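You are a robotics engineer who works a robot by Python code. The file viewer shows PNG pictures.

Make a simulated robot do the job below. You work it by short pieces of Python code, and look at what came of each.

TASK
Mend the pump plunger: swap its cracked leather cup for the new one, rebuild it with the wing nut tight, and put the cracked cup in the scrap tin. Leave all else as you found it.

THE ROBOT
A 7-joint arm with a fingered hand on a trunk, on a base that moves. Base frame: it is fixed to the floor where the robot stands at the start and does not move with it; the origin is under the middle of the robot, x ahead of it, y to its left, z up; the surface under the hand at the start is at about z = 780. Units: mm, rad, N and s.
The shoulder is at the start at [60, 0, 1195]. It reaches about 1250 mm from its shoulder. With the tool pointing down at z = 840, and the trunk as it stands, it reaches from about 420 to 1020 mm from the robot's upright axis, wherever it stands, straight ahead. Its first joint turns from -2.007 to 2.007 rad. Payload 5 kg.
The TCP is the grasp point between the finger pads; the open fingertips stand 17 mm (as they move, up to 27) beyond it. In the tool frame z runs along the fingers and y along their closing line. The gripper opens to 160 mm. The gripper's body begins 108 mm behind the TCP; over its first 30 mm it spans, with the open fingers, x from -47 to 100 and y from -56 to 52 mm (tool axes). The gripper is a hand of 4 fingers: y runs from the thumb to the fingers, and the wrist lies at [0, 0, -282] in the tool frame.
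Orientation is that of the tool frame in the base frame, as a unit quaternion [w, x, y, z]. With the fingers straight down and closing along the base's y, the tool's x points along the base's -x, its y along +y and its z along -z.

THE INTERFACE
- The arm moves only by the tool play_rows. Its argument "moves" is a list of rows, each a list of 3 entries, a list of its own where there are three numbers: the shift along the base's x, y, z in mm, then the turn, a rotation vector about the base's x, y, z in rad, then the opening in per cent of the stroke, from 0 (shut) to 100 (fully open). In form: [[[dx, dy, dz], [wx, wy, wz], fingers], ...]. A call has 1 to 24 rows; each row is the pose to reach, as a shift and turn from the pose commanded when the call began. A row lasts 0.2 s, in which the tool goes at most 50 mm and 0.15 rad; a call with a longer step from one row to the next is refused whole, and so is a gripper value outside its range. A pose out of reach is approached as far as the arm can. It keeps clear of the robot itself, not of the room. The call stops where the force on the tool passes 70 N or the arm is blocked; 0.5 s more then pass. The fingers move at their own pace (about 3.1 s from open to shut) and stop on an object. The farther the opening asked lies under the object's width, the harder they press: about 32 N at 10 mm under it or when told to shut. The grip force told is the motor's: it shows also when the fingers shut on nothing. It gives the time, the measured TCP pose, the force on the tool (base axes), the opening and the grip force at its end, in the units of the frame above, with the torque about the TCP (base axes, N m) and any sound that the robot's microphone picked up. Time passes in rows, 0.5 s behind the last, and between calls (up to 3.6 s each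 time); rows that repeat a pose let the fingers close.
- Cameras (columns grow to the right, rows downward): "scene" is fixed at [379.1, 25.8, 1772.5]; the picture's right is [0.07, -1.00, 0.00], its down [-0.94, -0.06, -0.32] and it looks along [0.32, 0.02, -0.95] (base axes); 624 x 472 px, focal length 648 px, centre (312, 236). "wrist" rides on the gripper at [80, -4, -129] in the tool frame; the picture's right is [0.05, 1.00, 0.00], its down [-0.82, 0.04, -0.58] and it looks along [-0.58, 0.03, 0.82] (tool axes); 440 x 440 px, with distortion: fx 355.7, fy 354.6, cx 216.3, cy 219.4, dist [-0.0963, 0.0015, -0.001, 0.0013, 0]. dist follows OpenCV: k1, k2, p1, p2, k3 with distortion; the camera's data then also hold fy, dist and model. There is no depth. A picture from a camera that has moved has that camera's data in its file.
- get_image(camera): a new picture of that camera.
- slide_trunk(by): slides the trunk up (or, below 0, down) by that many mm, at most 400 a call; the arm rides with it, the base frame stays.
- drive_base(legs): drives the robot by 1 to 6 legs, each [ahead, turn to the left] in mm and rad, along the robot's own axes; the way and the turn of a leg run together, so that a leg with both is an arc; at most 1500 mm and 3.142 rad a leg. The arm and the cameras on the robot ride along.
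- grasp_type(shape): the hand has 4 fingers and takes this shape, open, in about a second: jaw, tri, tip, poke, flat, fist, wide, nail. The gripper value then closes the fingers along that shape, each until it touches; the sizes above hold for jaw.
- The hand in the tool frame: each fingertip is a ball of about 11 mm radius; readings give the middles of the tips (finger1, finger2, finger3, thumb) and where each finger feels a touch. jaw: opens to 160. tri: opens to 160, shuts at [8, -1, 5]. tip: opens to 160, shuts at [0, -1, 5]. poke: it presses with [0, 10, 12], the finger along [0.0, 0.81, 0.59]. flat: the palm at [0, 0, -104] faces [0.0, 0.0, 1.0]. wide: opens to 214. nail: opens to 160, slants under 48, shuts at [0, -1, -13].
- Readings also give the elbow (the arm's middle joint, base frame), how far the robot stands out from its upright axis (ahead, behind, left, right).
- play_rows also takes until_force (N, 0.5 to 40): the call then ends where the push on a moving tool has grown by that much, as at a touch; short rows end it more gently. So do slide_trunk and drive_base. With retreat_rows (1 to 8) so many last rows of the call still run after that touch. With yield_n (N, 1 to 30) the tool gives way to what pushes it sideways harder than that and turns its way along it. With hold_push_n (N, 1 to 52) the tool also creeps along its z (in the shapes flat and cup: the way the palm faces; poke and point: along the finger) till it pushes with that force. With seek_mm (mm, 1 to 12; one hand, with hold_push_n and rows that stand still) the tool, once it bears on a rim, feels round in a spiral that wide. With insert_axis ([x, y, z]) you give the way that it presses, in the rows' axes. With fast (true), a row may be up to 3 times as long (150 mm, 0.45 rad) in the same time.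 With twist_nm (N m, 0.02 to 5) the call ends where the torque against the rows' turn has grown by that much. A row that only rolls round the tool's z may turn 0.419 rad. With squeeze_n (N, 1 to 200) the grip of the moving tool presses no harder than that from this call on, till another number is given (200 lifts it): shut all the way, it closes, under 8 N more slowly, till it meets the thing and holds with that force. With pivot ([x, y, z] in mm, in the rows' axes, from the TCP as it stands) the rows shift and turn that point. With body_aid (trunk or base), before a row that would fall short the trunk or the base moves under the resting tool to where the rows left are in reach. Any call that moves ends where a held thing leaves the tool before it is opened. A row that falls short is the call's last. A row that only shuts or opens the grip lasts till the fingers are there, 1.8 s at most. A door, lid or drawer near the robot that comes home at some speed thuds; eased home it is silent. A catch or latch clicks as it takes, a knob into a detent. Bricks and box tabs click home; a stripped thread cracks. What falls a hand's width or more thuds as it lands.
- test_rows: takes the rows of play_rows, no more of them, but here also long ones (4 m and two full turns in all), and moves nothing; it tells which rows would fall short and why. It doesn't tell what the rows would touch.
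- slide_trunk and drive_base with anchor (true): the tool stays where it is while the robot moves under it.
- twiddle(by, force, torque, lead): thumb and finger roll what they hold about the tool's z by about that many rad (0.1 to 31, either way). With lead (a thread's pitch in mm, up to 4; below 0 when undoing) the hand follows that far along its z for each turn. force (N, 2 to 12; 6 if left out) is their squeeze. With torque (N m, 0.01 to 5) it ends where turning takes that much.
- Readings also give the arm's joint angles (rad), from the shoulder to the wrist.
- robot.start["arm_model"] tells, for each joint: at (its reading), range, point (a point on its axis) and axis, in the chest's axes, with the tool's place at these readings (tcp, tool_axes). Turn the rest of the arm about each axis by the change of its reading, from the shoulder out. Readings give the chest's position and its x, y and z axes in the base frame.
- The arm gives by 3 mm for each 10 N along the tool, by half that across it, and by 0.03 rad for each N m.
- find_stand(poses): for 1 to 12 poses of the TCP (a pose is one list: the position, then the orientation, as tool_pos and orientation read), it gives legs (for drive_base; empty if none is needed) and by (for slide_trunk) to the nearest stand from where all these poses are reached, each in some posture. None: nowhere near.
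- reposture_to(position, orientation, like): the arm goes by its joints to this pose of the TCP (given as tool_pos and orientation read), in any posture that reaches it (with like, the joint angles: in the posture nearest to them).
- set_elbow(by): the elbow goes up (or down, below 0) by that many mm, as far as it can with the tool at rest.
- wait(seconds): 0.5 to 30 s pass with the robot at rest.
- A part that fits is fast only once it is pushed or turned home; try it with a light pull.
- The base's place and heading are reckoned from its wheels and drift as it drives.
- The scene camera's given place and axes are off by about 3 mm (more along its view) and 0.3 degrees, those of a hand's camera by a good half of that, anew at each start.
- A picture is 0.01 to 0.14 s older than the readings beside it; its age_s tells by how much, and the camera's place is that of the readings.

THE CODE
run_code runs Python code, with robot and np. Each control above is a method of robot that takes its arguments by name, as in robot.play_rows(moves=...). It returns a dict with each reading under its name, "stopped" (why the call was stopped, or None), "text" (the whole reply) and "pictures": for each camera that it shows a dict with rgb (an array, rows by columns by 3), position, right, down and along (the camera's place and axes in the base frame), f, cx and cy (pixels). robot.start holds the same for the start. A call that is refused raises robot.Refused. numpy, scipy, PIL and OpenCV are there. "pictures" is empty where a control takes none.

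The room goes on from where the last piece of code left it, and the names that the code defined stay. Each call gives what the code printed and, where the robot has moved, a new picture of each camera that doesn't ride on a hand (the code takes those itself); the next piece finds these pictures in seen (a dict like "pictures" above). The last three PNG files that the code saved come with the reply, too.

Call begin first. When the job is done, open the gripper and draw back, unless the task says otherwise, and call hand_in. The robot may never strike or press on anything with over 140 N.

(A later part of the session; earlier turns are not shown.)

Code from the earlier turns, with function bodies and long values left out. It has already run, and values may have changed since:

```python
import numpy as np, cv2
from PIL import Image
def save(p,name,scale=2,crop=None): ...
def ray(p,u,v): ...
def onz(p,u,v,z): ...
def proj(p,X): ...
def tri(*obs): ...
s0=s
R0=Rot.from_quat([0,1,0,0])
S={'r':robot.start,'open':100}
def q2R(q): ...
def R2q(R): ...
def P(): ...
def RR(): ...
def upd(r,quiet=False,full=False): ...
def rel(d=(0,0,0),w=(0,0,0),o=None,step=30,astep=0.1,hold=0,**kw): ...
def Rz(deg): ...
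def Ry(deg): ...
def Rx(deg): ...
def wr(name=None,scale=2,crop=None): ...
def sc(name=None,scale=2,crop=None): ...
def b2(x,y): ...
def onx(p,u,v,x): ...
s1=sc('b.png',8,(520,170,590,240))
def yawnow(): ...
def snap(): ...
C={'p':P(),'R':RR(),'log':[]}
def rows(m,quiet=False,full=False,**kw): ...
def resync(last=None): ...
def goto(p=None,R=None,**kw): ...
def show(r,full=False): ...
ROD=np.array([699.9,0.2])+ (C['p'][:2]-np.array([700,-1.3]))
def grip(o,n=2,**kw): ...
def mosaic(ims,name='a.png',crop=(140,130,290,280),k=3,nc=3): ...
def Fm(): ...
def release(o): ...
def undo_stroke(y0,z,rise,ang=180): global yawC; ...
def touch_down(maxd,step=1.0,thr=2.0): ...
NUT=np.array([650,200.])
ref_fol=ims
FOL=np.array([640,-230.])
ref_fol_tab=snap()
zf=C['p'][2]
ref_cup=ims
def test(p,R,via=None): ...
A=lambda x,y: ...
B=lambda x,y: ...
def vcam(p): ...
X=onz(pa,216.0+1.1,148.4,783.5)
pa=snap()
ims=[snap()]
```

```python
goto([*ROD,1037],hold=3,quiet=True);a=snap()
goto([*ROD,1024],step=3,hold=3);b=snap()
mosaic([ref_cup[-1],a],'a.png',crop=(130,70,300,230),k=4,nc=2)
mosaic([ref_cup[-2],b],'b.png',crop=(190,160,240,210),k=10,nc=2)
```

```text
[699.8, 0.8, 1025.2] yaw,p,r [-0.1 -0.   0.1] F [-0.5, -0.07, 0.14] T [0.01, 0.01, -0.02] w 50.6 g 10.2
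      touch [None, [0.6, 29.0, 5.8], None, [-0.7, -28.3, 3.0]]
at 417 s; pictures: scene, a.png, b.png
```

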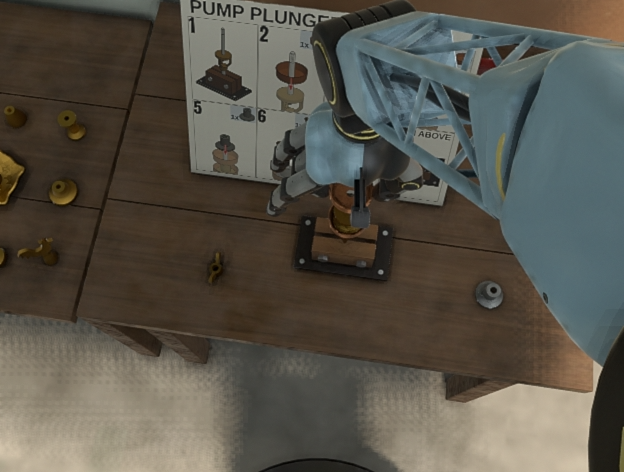

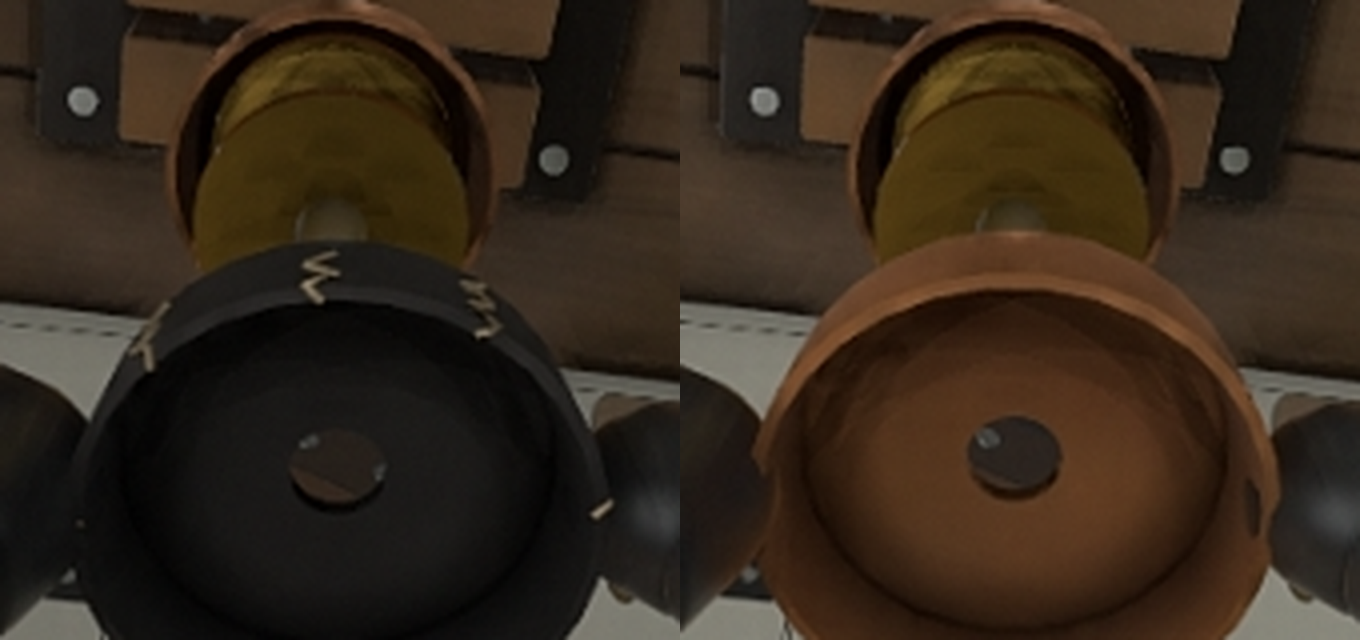

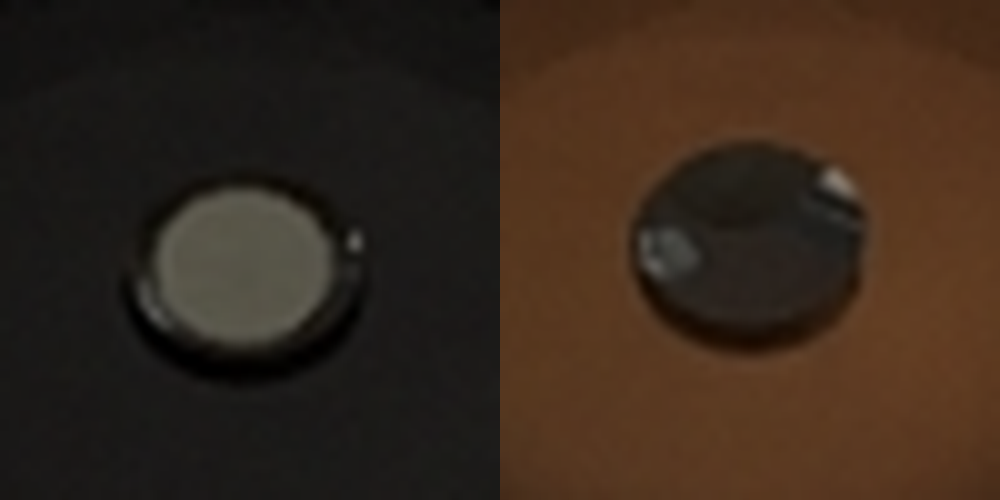

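```python
hit=touch_down(12,step=1.5,thr=1.5)
ims=[snap()]
if not hit:
    for z in (1000,988,976):
        goto([*ROD,z],step=3,hold=3)
        if np.linalg.norm(Fm())>3: hit=True;break
    ims.append(snap())
if not hit:
    touch_down(10,thr=1.2);ims.append(snap())
show(S['r'])
mosaic(ims,crop=(130,90,300,280),k=2.7,nc=3)
```

```text
z 1022.5 1022.2 [ 0.2  0.2 -0.3]
   z 1021.0 1022.4 [-0.3 -0.1  0.1]
   z 1019.5 1020.8 [-0.2 -0.   0.1]
   z 1018.0 1017.3 [-0.3 -0.4 -0.3]
   z 1016.5 1017.5 [-0.1  0.4  0.2]
   z 1015.0 1016.2 [ 0.2 -0.1 -0.5]
   z 1013.5 1013.3 [-0.2  0.5  0.1]
   z 1012.0 1011.7 [-0.4  0.1 -0. ]
 [699.5, 0.3, 1000.7] yaw,p,r [-0.1 -0.   0.1] F [0.08, -0.28, 0.02] T [0.0, 0.0, 0.02] w 50.6 g 9.9
      touch [None, [-0.5, 27.3, 6.5], None, [-1.4, -28.6, 2.9]]
 [699.3, 0.2, 987.4] yaw,p,r [-0.1  0.  -0. ] F [-0.87, -0.46, -0.33] T [-0.04, -0.02, 0.0] w 50.6 g 9.5
      touch [None, [0.2, 27.8, 6.5], None, [-1.5, -27.4, 3.0]]
 [699.5, 1.0, 975.5] yaw,p,r [ 0.  0. -0.] F [-0.23, 0.3, -0.12] T [0.0, -0.02, 0.0] w 50.6 g 10.2
      touch [None, [0.4, 28.2, 6.2], None, [-0.6, -28.4, 2.8]]
   z 975.0 975.1 [-0.  -0.2 -0.4]
   z 974.0 975.0 [-0.1 -0.1 -0.2]
   z 973.0 972.7 [ 0.  -0.2 -0.2]
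   z 972.0 972.8 [-0.2  0.1 -0.2]
   z 971.0 970.7 [-0.1 -0.3 -0. ]
   z 970.0 970.7 [-0.6 -0.  -0.3]
   z 969.0 970.0 [-0.3 -0.4  2. ]
 [699.5, -0.1, 970.0] yaw,p,r [0.  0.  0.1] F [-0.28, -0.44, 1.95] T [0.0, -0.01, 0.01] w 50.8 g 10.1
      touch [None, [-0.3, 28.3, 6.5], None, [-0.3, -28.1, 3.4]]
at 435 s; pictures: scene, a.png
```

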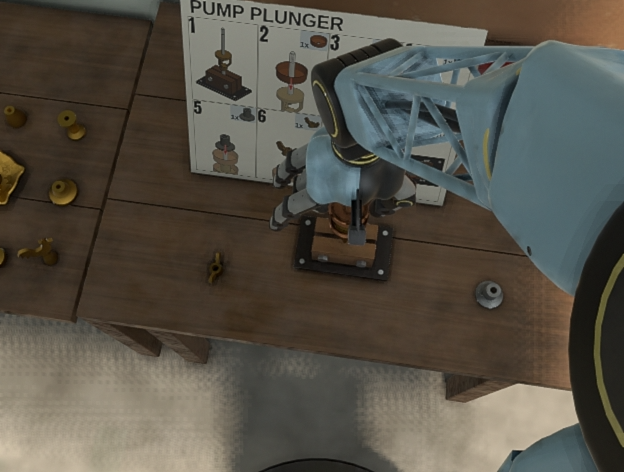

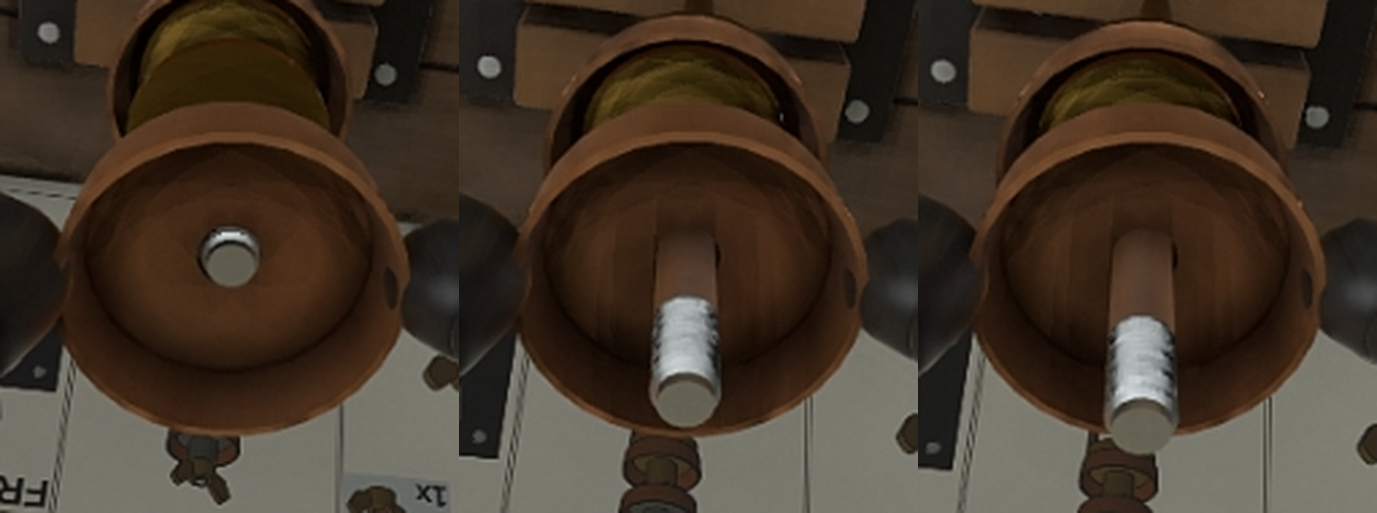

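```python
rel([0,0,0.5],hold=1,quiet=True)
grip(0,2,squeeze_n=2,quiet=True);grip(46,3)
ims=[snap()]
goto([*ROD,1060],step=12,hold=1,quiet=True);ims.append(snap())
goto([*FOL,1060],o=24,quiet=True)
goto([*FOL,850],step=25,hold=1,quiet=True)
goto([*FOL,zf],step=6,hold=3)
ims.append(snap())
mosaic(ims,'a.png',crop=(130,70,300,280),k=2.7,nc=3)
mosaic([ref_fol_tab,ims[-1]],'b.png',crop=(155,120,275,240),k=5,nc=2)
```

```text
[699.2, 0.6, 969.5] yaw,p,r [0.  0.  0.1] F [-0.01, 0.04, 0.46] T [0.03, 0.01, 0.04] w 73.2 g 0.1
 [639.3, -230.5, 811.3] yaw,p,r [-0.1 -0.   0.1] F [0.56, -0.12, -0.14] T [-0.02, -0.03, 0.04] w 40.1 g 0.0
at 447 s; pictures: scene, a.png, b.png
```

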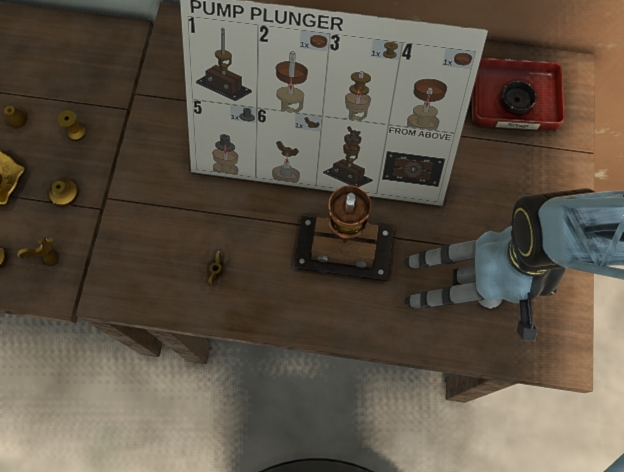

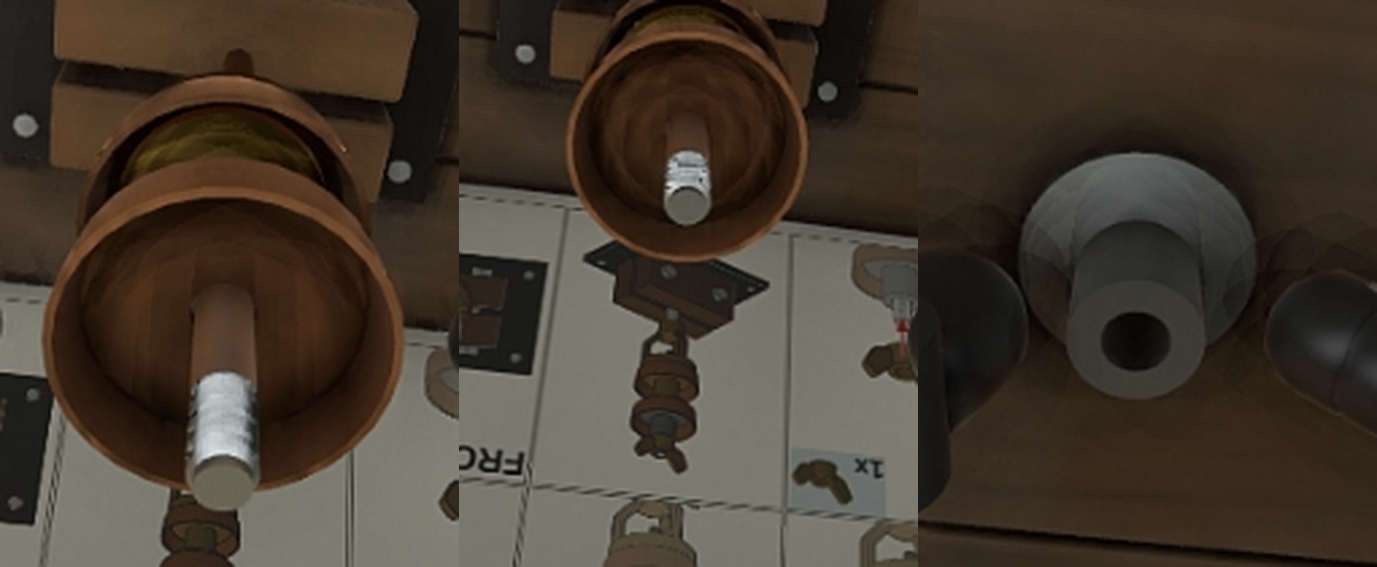

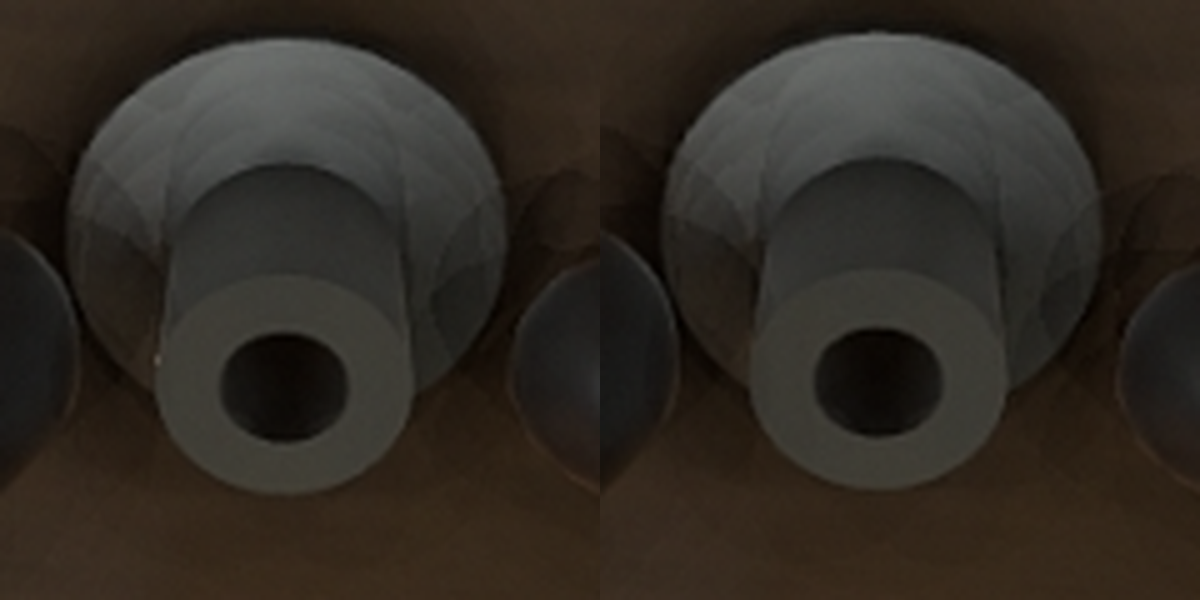

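```python
rel([-0.8,-1.3,0],hold=2,quiet=True)
grip(17,1,quiet=True);a=snap()
grip(0,3,squeeze_n=16)
b=snap()
rel([0,0,25],step=5,hold=2)
goto([FOL[0],FOL[1],1068],step=25,quiet=True)
goto([*ROD,1068],step=20,hold=2)
goto([*ROD,1043],step=6,hold=3);c=snap()
mosaic([a,b,ref_fol[-1],c],'a.png',crop=(150,90,280,240),k=4.5,nc=2)
```

```text
[638.1, -231.9, 812.1] yaw,p,r [-0.1 -0.   0.1] F [-0.01, 0.06, 0.01] T [0.03, 0.02, 0.02] w 17.9 g 15.8
      touch [None, [-0.3, 9.8, 5.8], None, [0.4, -11.1, 3.8]]
 [638.3, -230.9, 836.6] yaw,p,r [-0.1 -0.   0.1] F [-0.19, 0.13, -1.11] T [-0.03, 0.0, 0.02] w 18.1 g 16.1
      touch [None, [0.4, 10.2, 5.9], None, [0.6, -11.0, 3.9]]
 [699.1, -1.6, 1068.4] yaw,p,r [-0.1  0.  -0. ] F [0.07, 0.43, -1.06] T [-0.01, 0.02, 0.01] w 17.9 g 15.7
      touch [None, [-0.1, 10.1, 6.4], None, [0.0, -11.3, 3.6]]
 [697.8, -0.2, 1043.1] yaw,p,r [0.  0.  0.1] F [0.34, -0.39, -0.86] T [-0.01, -0.01, -0.04] w 17.9 g 15.7
      touch [None, [-0.7, 9.6, 6.2], None, [-0.4, -11.2, 4.1]]
at 459 s; pictures: scene, a.png
```

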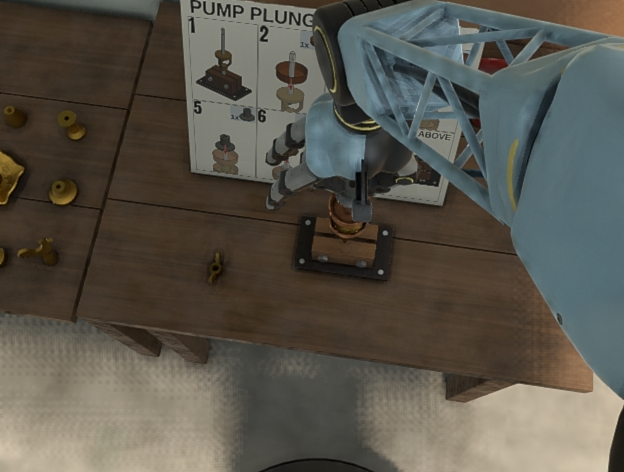

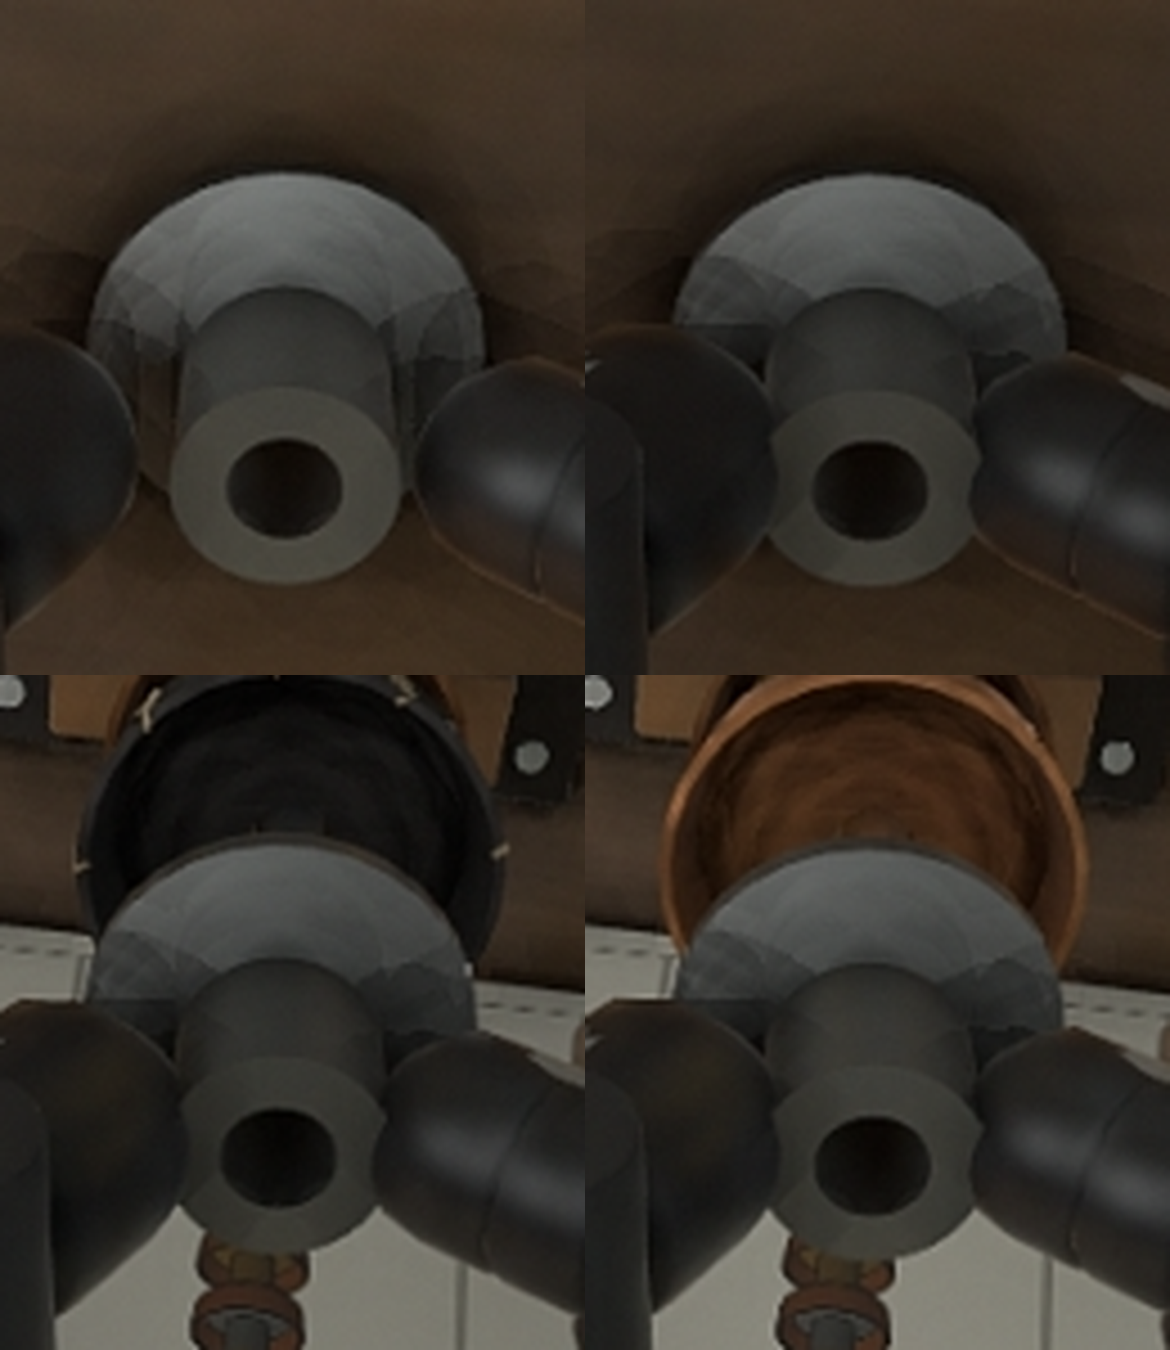

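```python
goto([*ROD,1038],step=3,hold=3,quiet=True)
hit=touch_down(12,step=1.5,thr=1.5)
ims=[snap()]
if not hit:
    for z in (1016,1006,996):
        goto([*ROD,z],step=2.5,hold=3)
        if np.linalg.norm(Fm())>3: hit=True;break
    ims.append(snap())
if not hit:
    touch_down(12,thr=1.0);ims.append(snap())
show(S['r'])
mosaic(ims,crop=(130,90,300,280),k=2.7,nc=3)
```

```text
z 1036.5 1036.0 [-0.2  0.1 -1.1]
   z 1035.0 1034.7 [ 0.1  0.3 -1.5]
   z 1033.5 1033.8 [ 0.2  0.  -0.8]
   z 1032.0 1032.2 [ 0.1 -0.5 -1.1]
   z 1030.5 1029.9 [-0.3 -0.2 -1.1]
   z 1029.0 1029.7 [ 0.   0.1 -1. ]
   z 1027.5 1028.6 [ 0.  -0.2 -0.8]
   z 1026.0 1027.0 [ 0.1  0.3 -0.9]
 [700.1, 0.8, 1015.4] yaw,p,r [0.  0.  0.1] F [0.25, -0.22, -0.88] T [0.01, -0.02, 0.0] w 17.9 g 16.4
      touch [None, [-0.1, 9.4, 6.3], None, [0.5, -11.2, 4.2]]
 [699.2, -0.3, 1007.2] yaw,p,r [0.  0.  0.1] F [0.1, 0.05, -1.02] T [0.0, 0.0, 0.01] w 17.9 g 16.2
      touch [None, [-0.6, 9.9, 6.5], None, [0.6, -11.0, 4.0]]
 [700.6, 0.0, 995.7] yaw,p,r [-0.1 -0.   0.1] F [0.11, -0.02, -1.32] T [0.02, -0.03, -0.02] w 17.9 g 16.5
      touch [None, [-0.1, 10.5, 6.7], None, [-0.4, -10.6, 3.9]]
   z 995.0 996.1 [ 0.2  0.4 -1.4]
   z 994.0 993.2 [ 0.6 -0.  -0.7]
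   z 993.0 992.9 [ 0.3 -0.1 -1.2]
   z 992.0 992.6 [-0.1 -0.2 -1.2]
   z 991.0 989.5 [ 0.2  0.3 -1. ]
   z 990.0 989.0 [ 0.2 -0.1 -1. ]
   z 989.0 989.0 [ 0.5 -0.  -1. ]
   z 988.0 988.1 [-0.3  0.  -1. ]
   z 987.0 987.1 [ 0.  -0.  -0.8]
   z 986.0 986.6 [-0.  -0.1  2.1]
 [700.3, 1.3, 986.6] yaw,p,r [-0.1 -0.   0.1] F [-0.02, -0.08, 2.07] T [0.01, 0.0, -0.02] w 17.6 g 16.1
      touch [None, [-0.1, 10.6, 5.8], None, [1.0, -11.6, 3.1]]
at 481 s; pictures: scene, a.png
```

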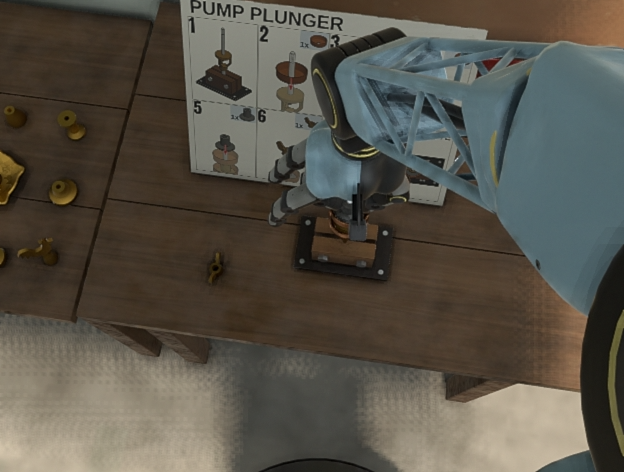

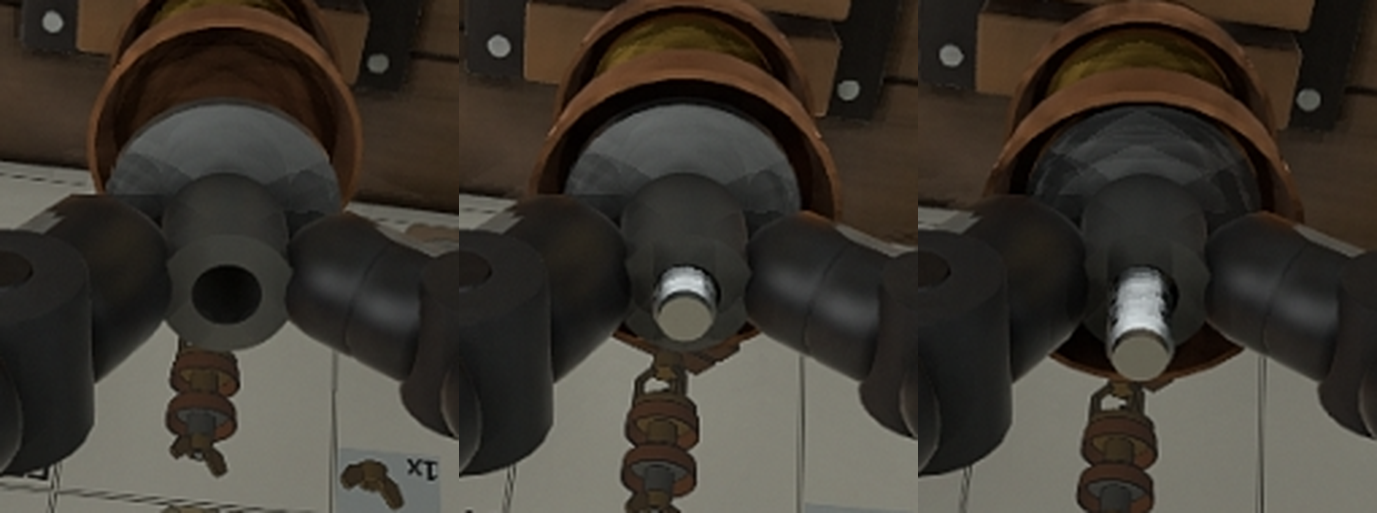

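```python
rel([0,0,2.5],hold=2,quiet=True)
grip(0,2,squeeze_n=2,quiet=True);grip(17,3)
goto([*ROD,996],step=3,hold=3);a=snap()
goto([*ROD,1020],step=6,hold=3);b=snap()
goto([*ROD,1060],step=12,quiet=True)
goto([*NUT,1060],o=22,quiet=True)
goto([*NUT,850],step=25,quiet=True)
goto([*NUT,828],Rz(-8)*R0,step=8,hold=3);c=snap()
mosaic([a,b],'a.png',crop=(140,110,290,260),k=4,nc=2)
save(c,'b.png',6,(150,100,280,230))
cn=vcam(c)
```

```text
[699.8, -0.1, 988.4] yaw,p,r [-0.1 -0.   0.1] F [-0.03, 0.21, -0.08] T [0.02, 0.0, -0.01] w 28.2 g 0.1
 [699.5, 0.8, 995.9] yaw,p,r [ 0.  0. -0.] F [-0.07, 0.0, 0.16] T [0.0, 0.0, -0.03] w 28.2 g 0.0
 [698.7, 0.0, 1020.3] yaw,p,r [-0.1 -0.   0.1] F [0.42, 0.07, 0.08] T [0.03, 0.0, 0.02] w 28.2 g 0.0
 [649.5, 200.6, 828.8] yaw,p,r [-8.1 -0.1 -0. ] F [-0.21, -0.07, -0.32] T [-0.02, 0.04, 0.04] w 35.5 g 0.2
at 494 s; pictures: scene, a.png, b.png
```

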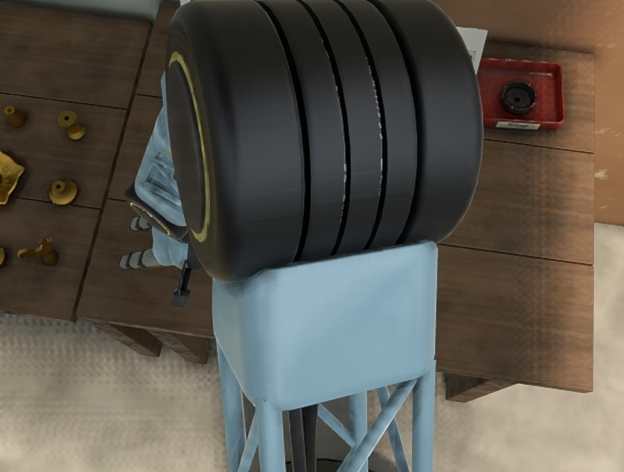

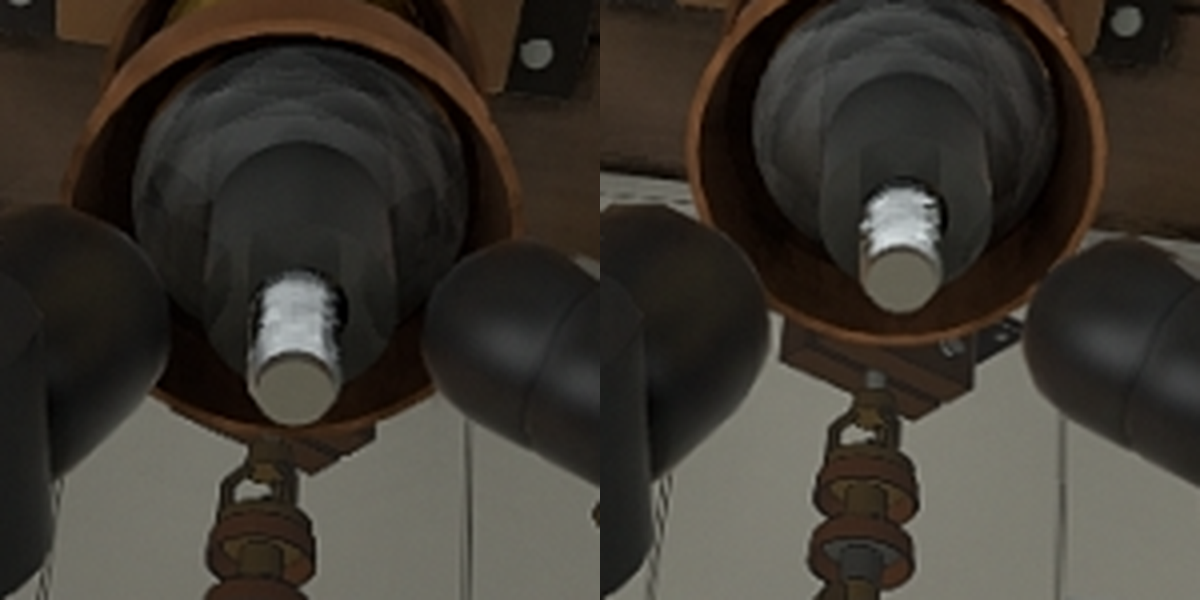

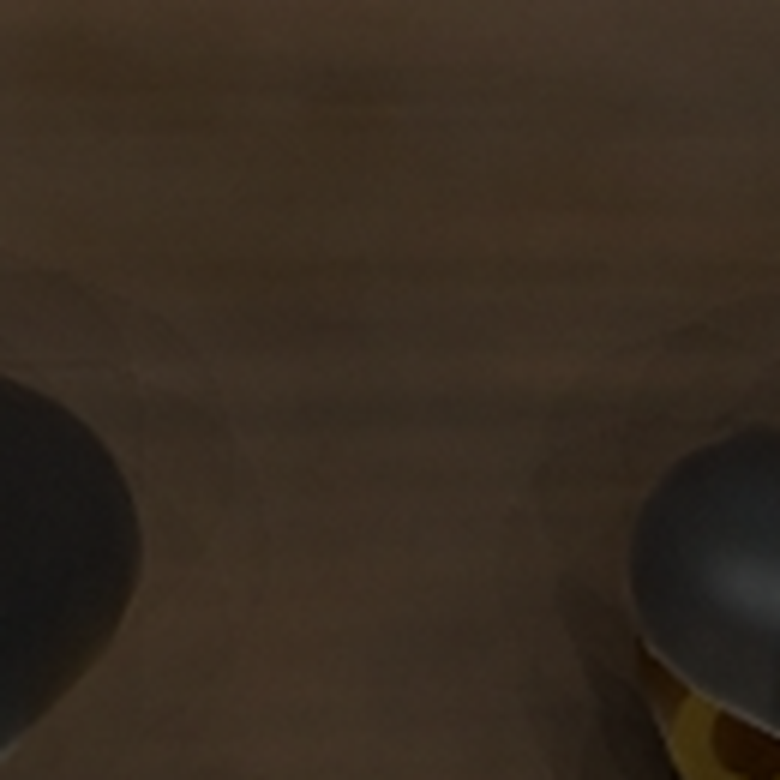

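```python
save(c,'a.png',2)
print(onz(s0,215,267,793))
print(S['r']['text'])
rel([0,0,60],step=10,hold=3)
d=snap();save(d,'b.png',2)
```

```text
[652.515087   197.06379274 793.        ]
clock: 493.9
tool_pos: [649.5, 200.6, 828.8]
orientation: [0.001, 0.071, 0.997, 0.0]
force: [-0.2, 0.4, 0.1]
mean force: [-0.21, -0.07, -0.32]
ft_torque: [-0.02, 0.04, 0.04]
width: 35.5
grip_force: 0.2
shape: tip
fingertips: [[29.8, 122.7, -13.8], [0.0, 28.1, 6.1], [-29.0, 123.3, -14.9], [0.1, -29.8, 4.0]]
joint angles: [-0.058, 0.789, 0.375, 2.079, -0.724, 0.403, -0.421]
elbow: [513.9, 35.3, 1517.4]
joints allow a turn about the tool's z of: [5.061, -2.967]
trunk travel left (down, up): [-549.0, 441.0]
robot x, y, heading: [68.4, 2.6, 0.001]
stands out: [642.0, 310.0, 350.0, 350.0]
chest position: [72.6, 0.4, 1197.7]
chest axes: [[1.0, -0.0009, -0.0001], [0.0009, 1.0, -0.0001], [0.0001, 0.0001, 1.0]]
 [648.4, 199.5, 889.1] yaw,p,r [-8.1 -0.1 -0. ] F [0.33, 0.15, 0.16] T [0.03, -0.01, -0.01] w 35.5 g 0.0
at 496 s; pictures: scene, a.png, b.png
```

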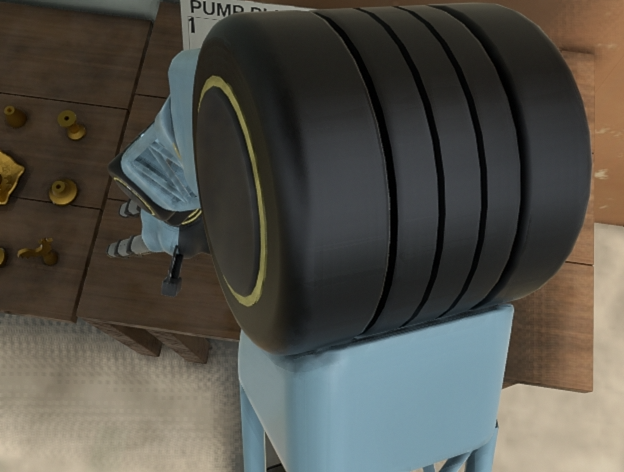

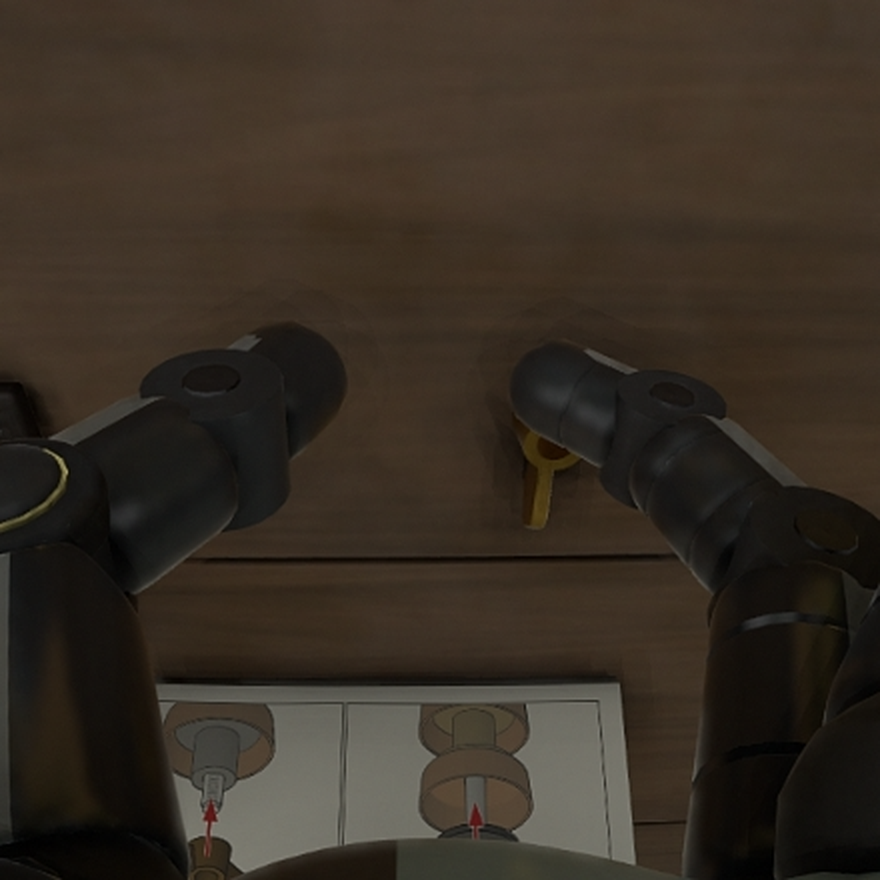

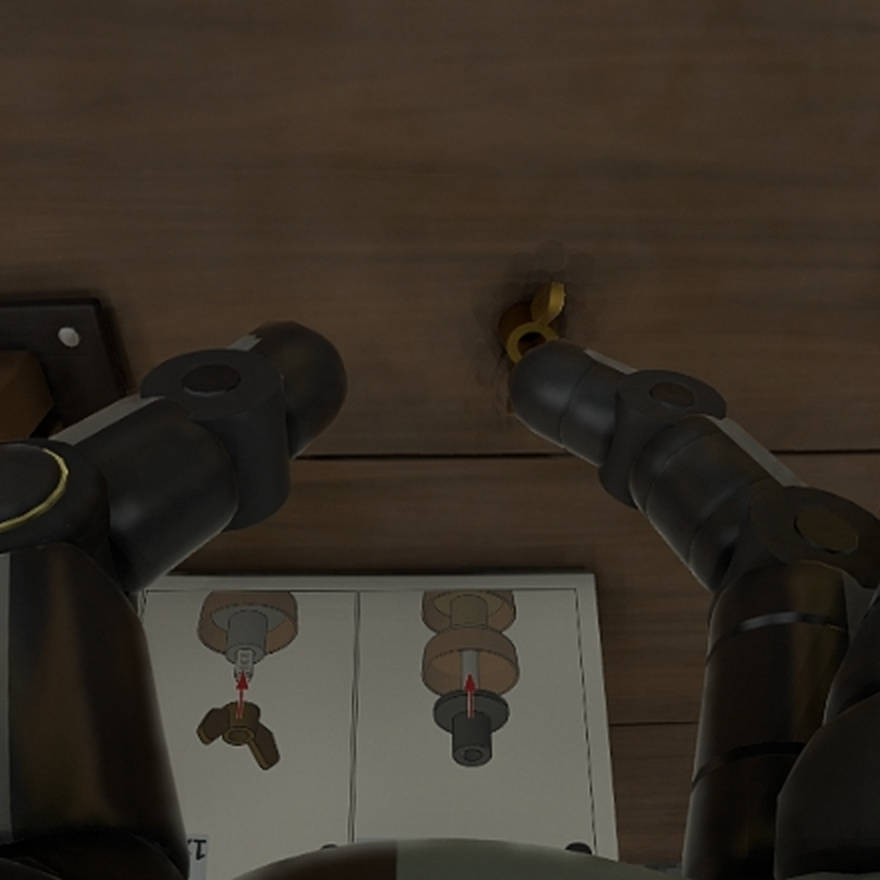

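```python
print(onz(c,551/2,447/2,793.7),onz(d,532/2,343/2,793.7),tri((c,551/2,447/2),(d,532/2,343/2)))
goto([650,200,1080],R0,step=20,quiet=True)
goto([620,-200,1120],R0,step=25,hold=2)
s2=sc()
Image.fromarray(np.vstack([s1['rgb'][:330],s2['rgb'][:330]])).resize((1248,1320),Image.LANCZOS).save('a.png')
```

```text
[690.4447282  229.56486083 793.7       ] [690.03129864 230.37666752 793.7       ] (array([689.28265598, 229.78366205, 795.19484082]), [0.43, 0.43])
 [620.7, -198.9, 1120.1] yaw,p,r [ 0.  -0.3  0.1] F [0.27, -0.65, -0.1] T [0.0, -0.01, 0.01] w 35.5 g 0.1
at 502 s; pictures: scene, a.png
```

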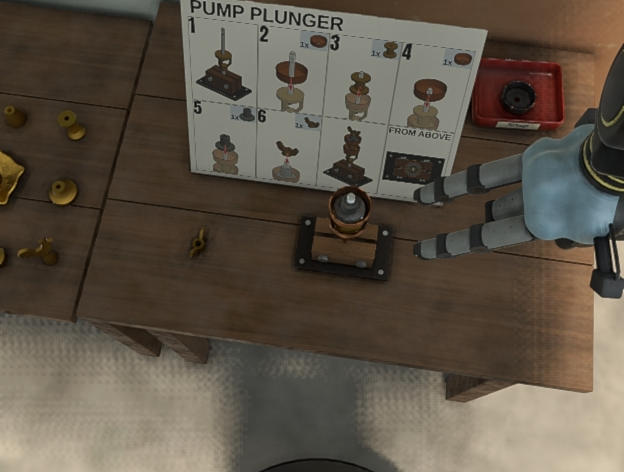

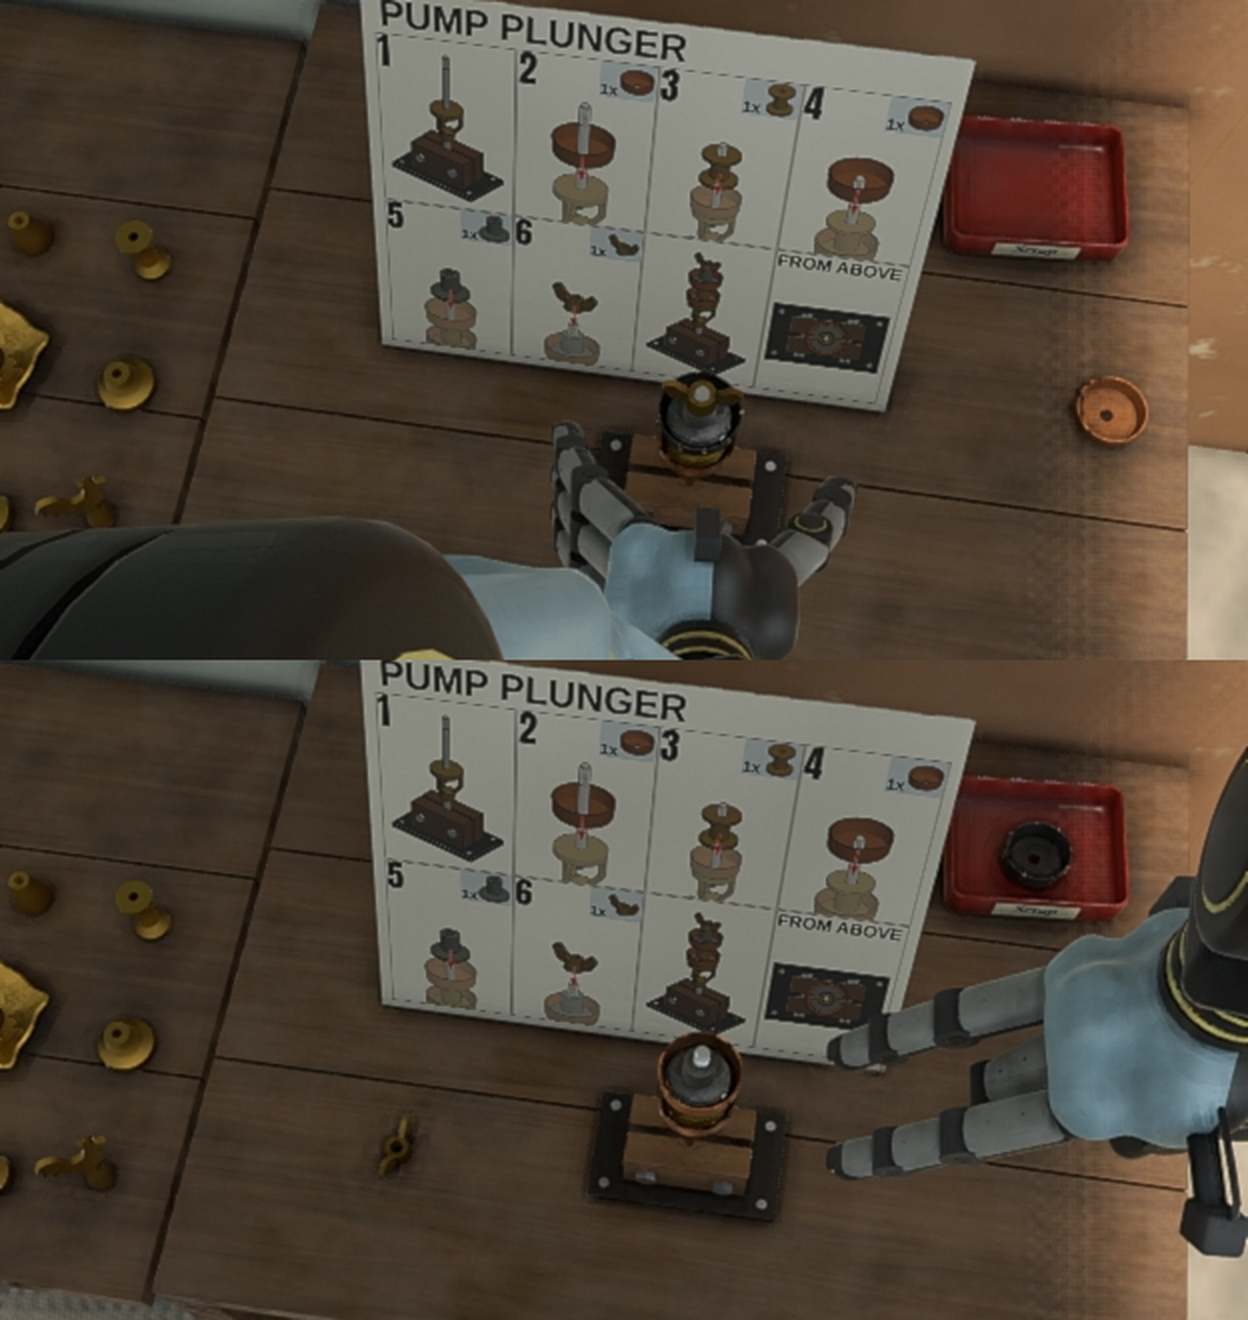

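```python
NUT=np.array([690.,230.])
goto([*NUT,1100],step=25,quiet=True)
goto([*NUT,870],Rz(-15)*R0,step=20,hold=2,quiet=True)
a=snap()
goto([*NUT,830],step=8,hold=3);c=snap()
save(a,'a.png',2)
save(c,'b.png',6,(150,100,280,230))
cn=vcam(c)
```

```text
[689.9, 229.8, 829.9] yaw,p,r [-15.3  -0.1  -0.2] F [0.09, -0.38, -0.29] T [-0.05, 0.0, 0.0] w 35.5 g 0.0
at 511 s; pictures: scene, a.png, b.png
```

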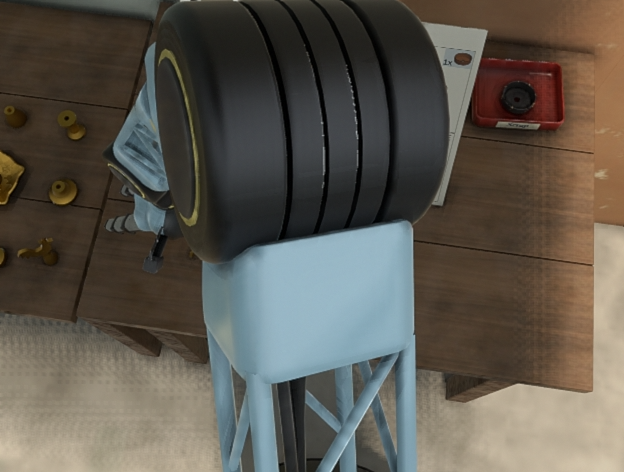

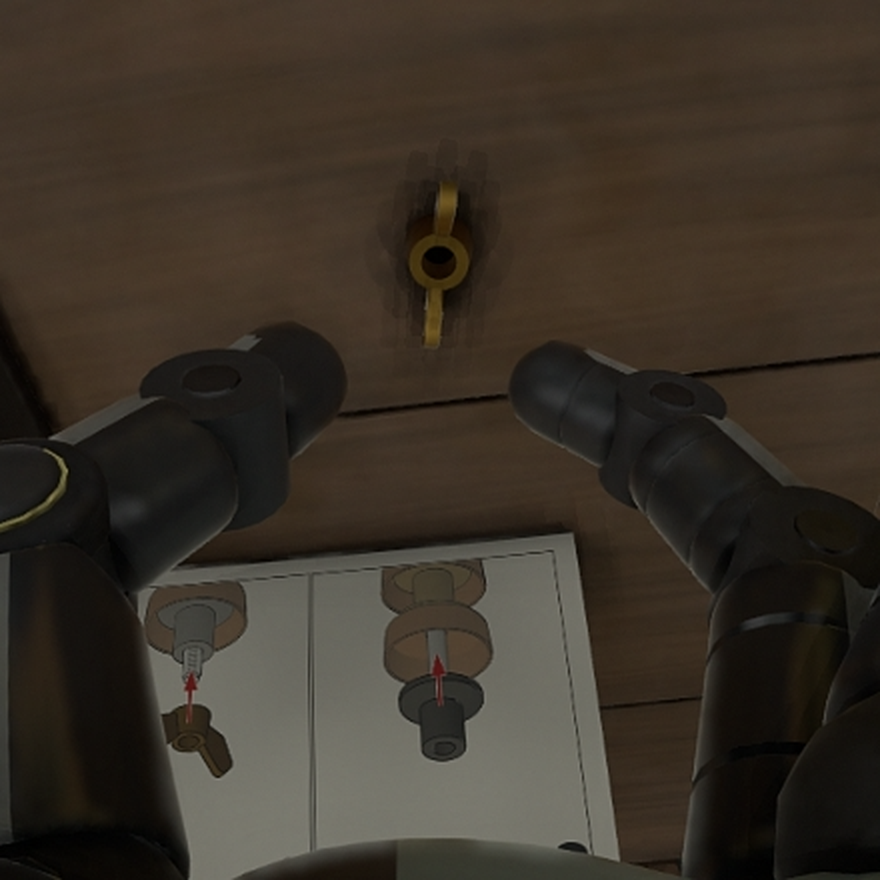

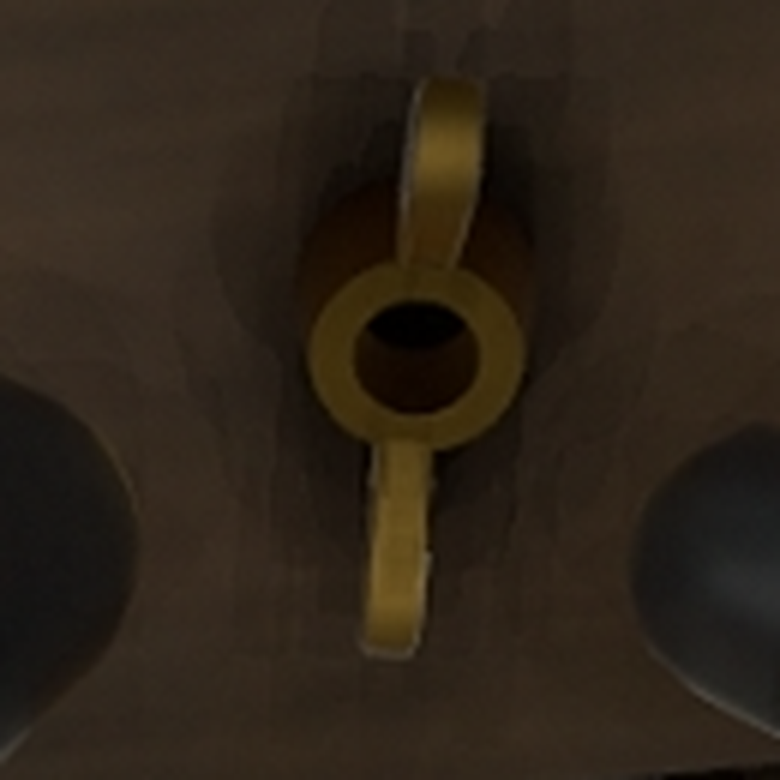

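```python
X=onz(cn,150+417/6+1.1,100+357/6,793.7);print(X)
wa=onz(cn,150+450/6,100+110/6,803);wb=onz(cn,150+391/6,100+635/6,803)
yn=np.degrees(np.arctan2(*(wb-wa)[[1,0]]));print(yn)
goto([X[0],X[1],803],Rz(yn)*R0,step=5,hold=3,o=20)
touch_down(6,thr=0.8)
c=snap();save(c,'a.png',6,(150,125,280,255))
print(C['p'])
```

```text
[690.40745398 230.71975344 793.7       ]
-17.412573473193653
 [691.0, 230.4, 802.6] yaw,p,r [-17.4  -0.1  -0.2] F [-0.17, 0.0, -0.43] T [0.0, -0.03, -0.03] w 33.1 g 0.0
   z 802.0 802.4 [0.2 0.1 0.2]
   z 801.0 800.5 [0.5 0.2 0.2]
   z 800.0 800.2 [0.1 0.2 0.1]
   z 799.0 800.2 [-0.1 -0.2 -0.2]
   z 798.0 798.9 [-0.1 -0.1  0.6]
[690.40745398 230.71975344 798.        ]
at 517 s; pictures: scene, a.png
```

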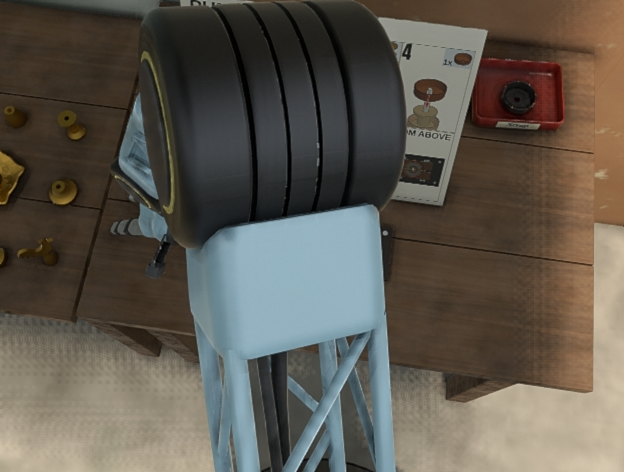

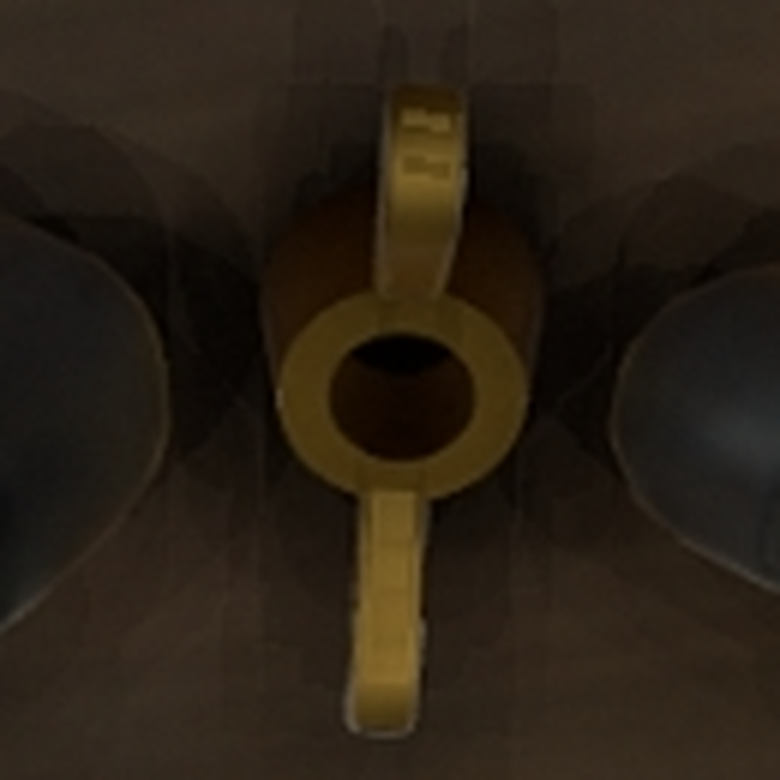

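```python
cn=vcam(c)
X=onz(cn,150+402/6+1.1,125+396/6,793.5);print(X,C['p'])
rel([0,0,1.5],hold=1,quiet=True)
goto([X[0],X[1],799.5],hold=2,quiet=True)
goto([X[0],X[1],797.5],hold=3)
a=snap()
grip(13,1,quiet=True)
grip(0,3,squeeze_n=14)
b=snap()
rel([0,0,6],step=2,hold=3);c=snap()
rel([0,0,25],step=5,hold=3);d=snap()
mosaic([a,b,c,d],crop=(160,130,270,255),k=5,nc=2)
```

```text
[690.05684434 230.72601318 793.5       ] [690.40745398 230.71975344 798.        ]
 [689.3, 231.9, 797.8] yaw,p,r [-17.4  -0.1  -0.4] F [-0.37, 0.15, 1.7] T [0.0, 0.0, 0.0] w 33.3 g 0.0
      touch [None, [2.6, 25.3, 17.3], None, [3.0, -32.5, 19.2]]
stopped in row 1: the held thing left the tool; the commanded pose is now the measured one [690.5, 229.5, 801.2] yaw,p,r [-17.4  -0.1  -0.2] F [-0.62, -1.37, 2.77] T [-0.04, -0.02, -0.02] w 20.5 g 13.6
      touch [None, [-0.3, 8.2, 5.3], None, [1.3, -10.0, 4.1]]
      stopped in row 1 the held thing left the tool; the commanded pose is now the measured one
 [689.7, 231.5, 806.5] yaw,p,r [-17.4  -0.1  -0.2] F [0.02, -0.05, -0.23] T [0.0, 0.02, 0.0] w 18.7 g 13.9
      touch [None, [0.1, 7.8, 5.5], None, [1.4, -10.0, 5.3]]
 [689.6, 231.0, 830.6] yaw,p,r [-17.4  -0.1  -0.2] F [-0.04, -0.14, -0.4] T [-0.04, 0.03, 0.02] w 18.7 g 14.0
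      touch [None, [-0.4, 8.0, 5.2], None, [1.4, -10.0, 5.5]]
at 524 s; pictures: scene, a.png
```

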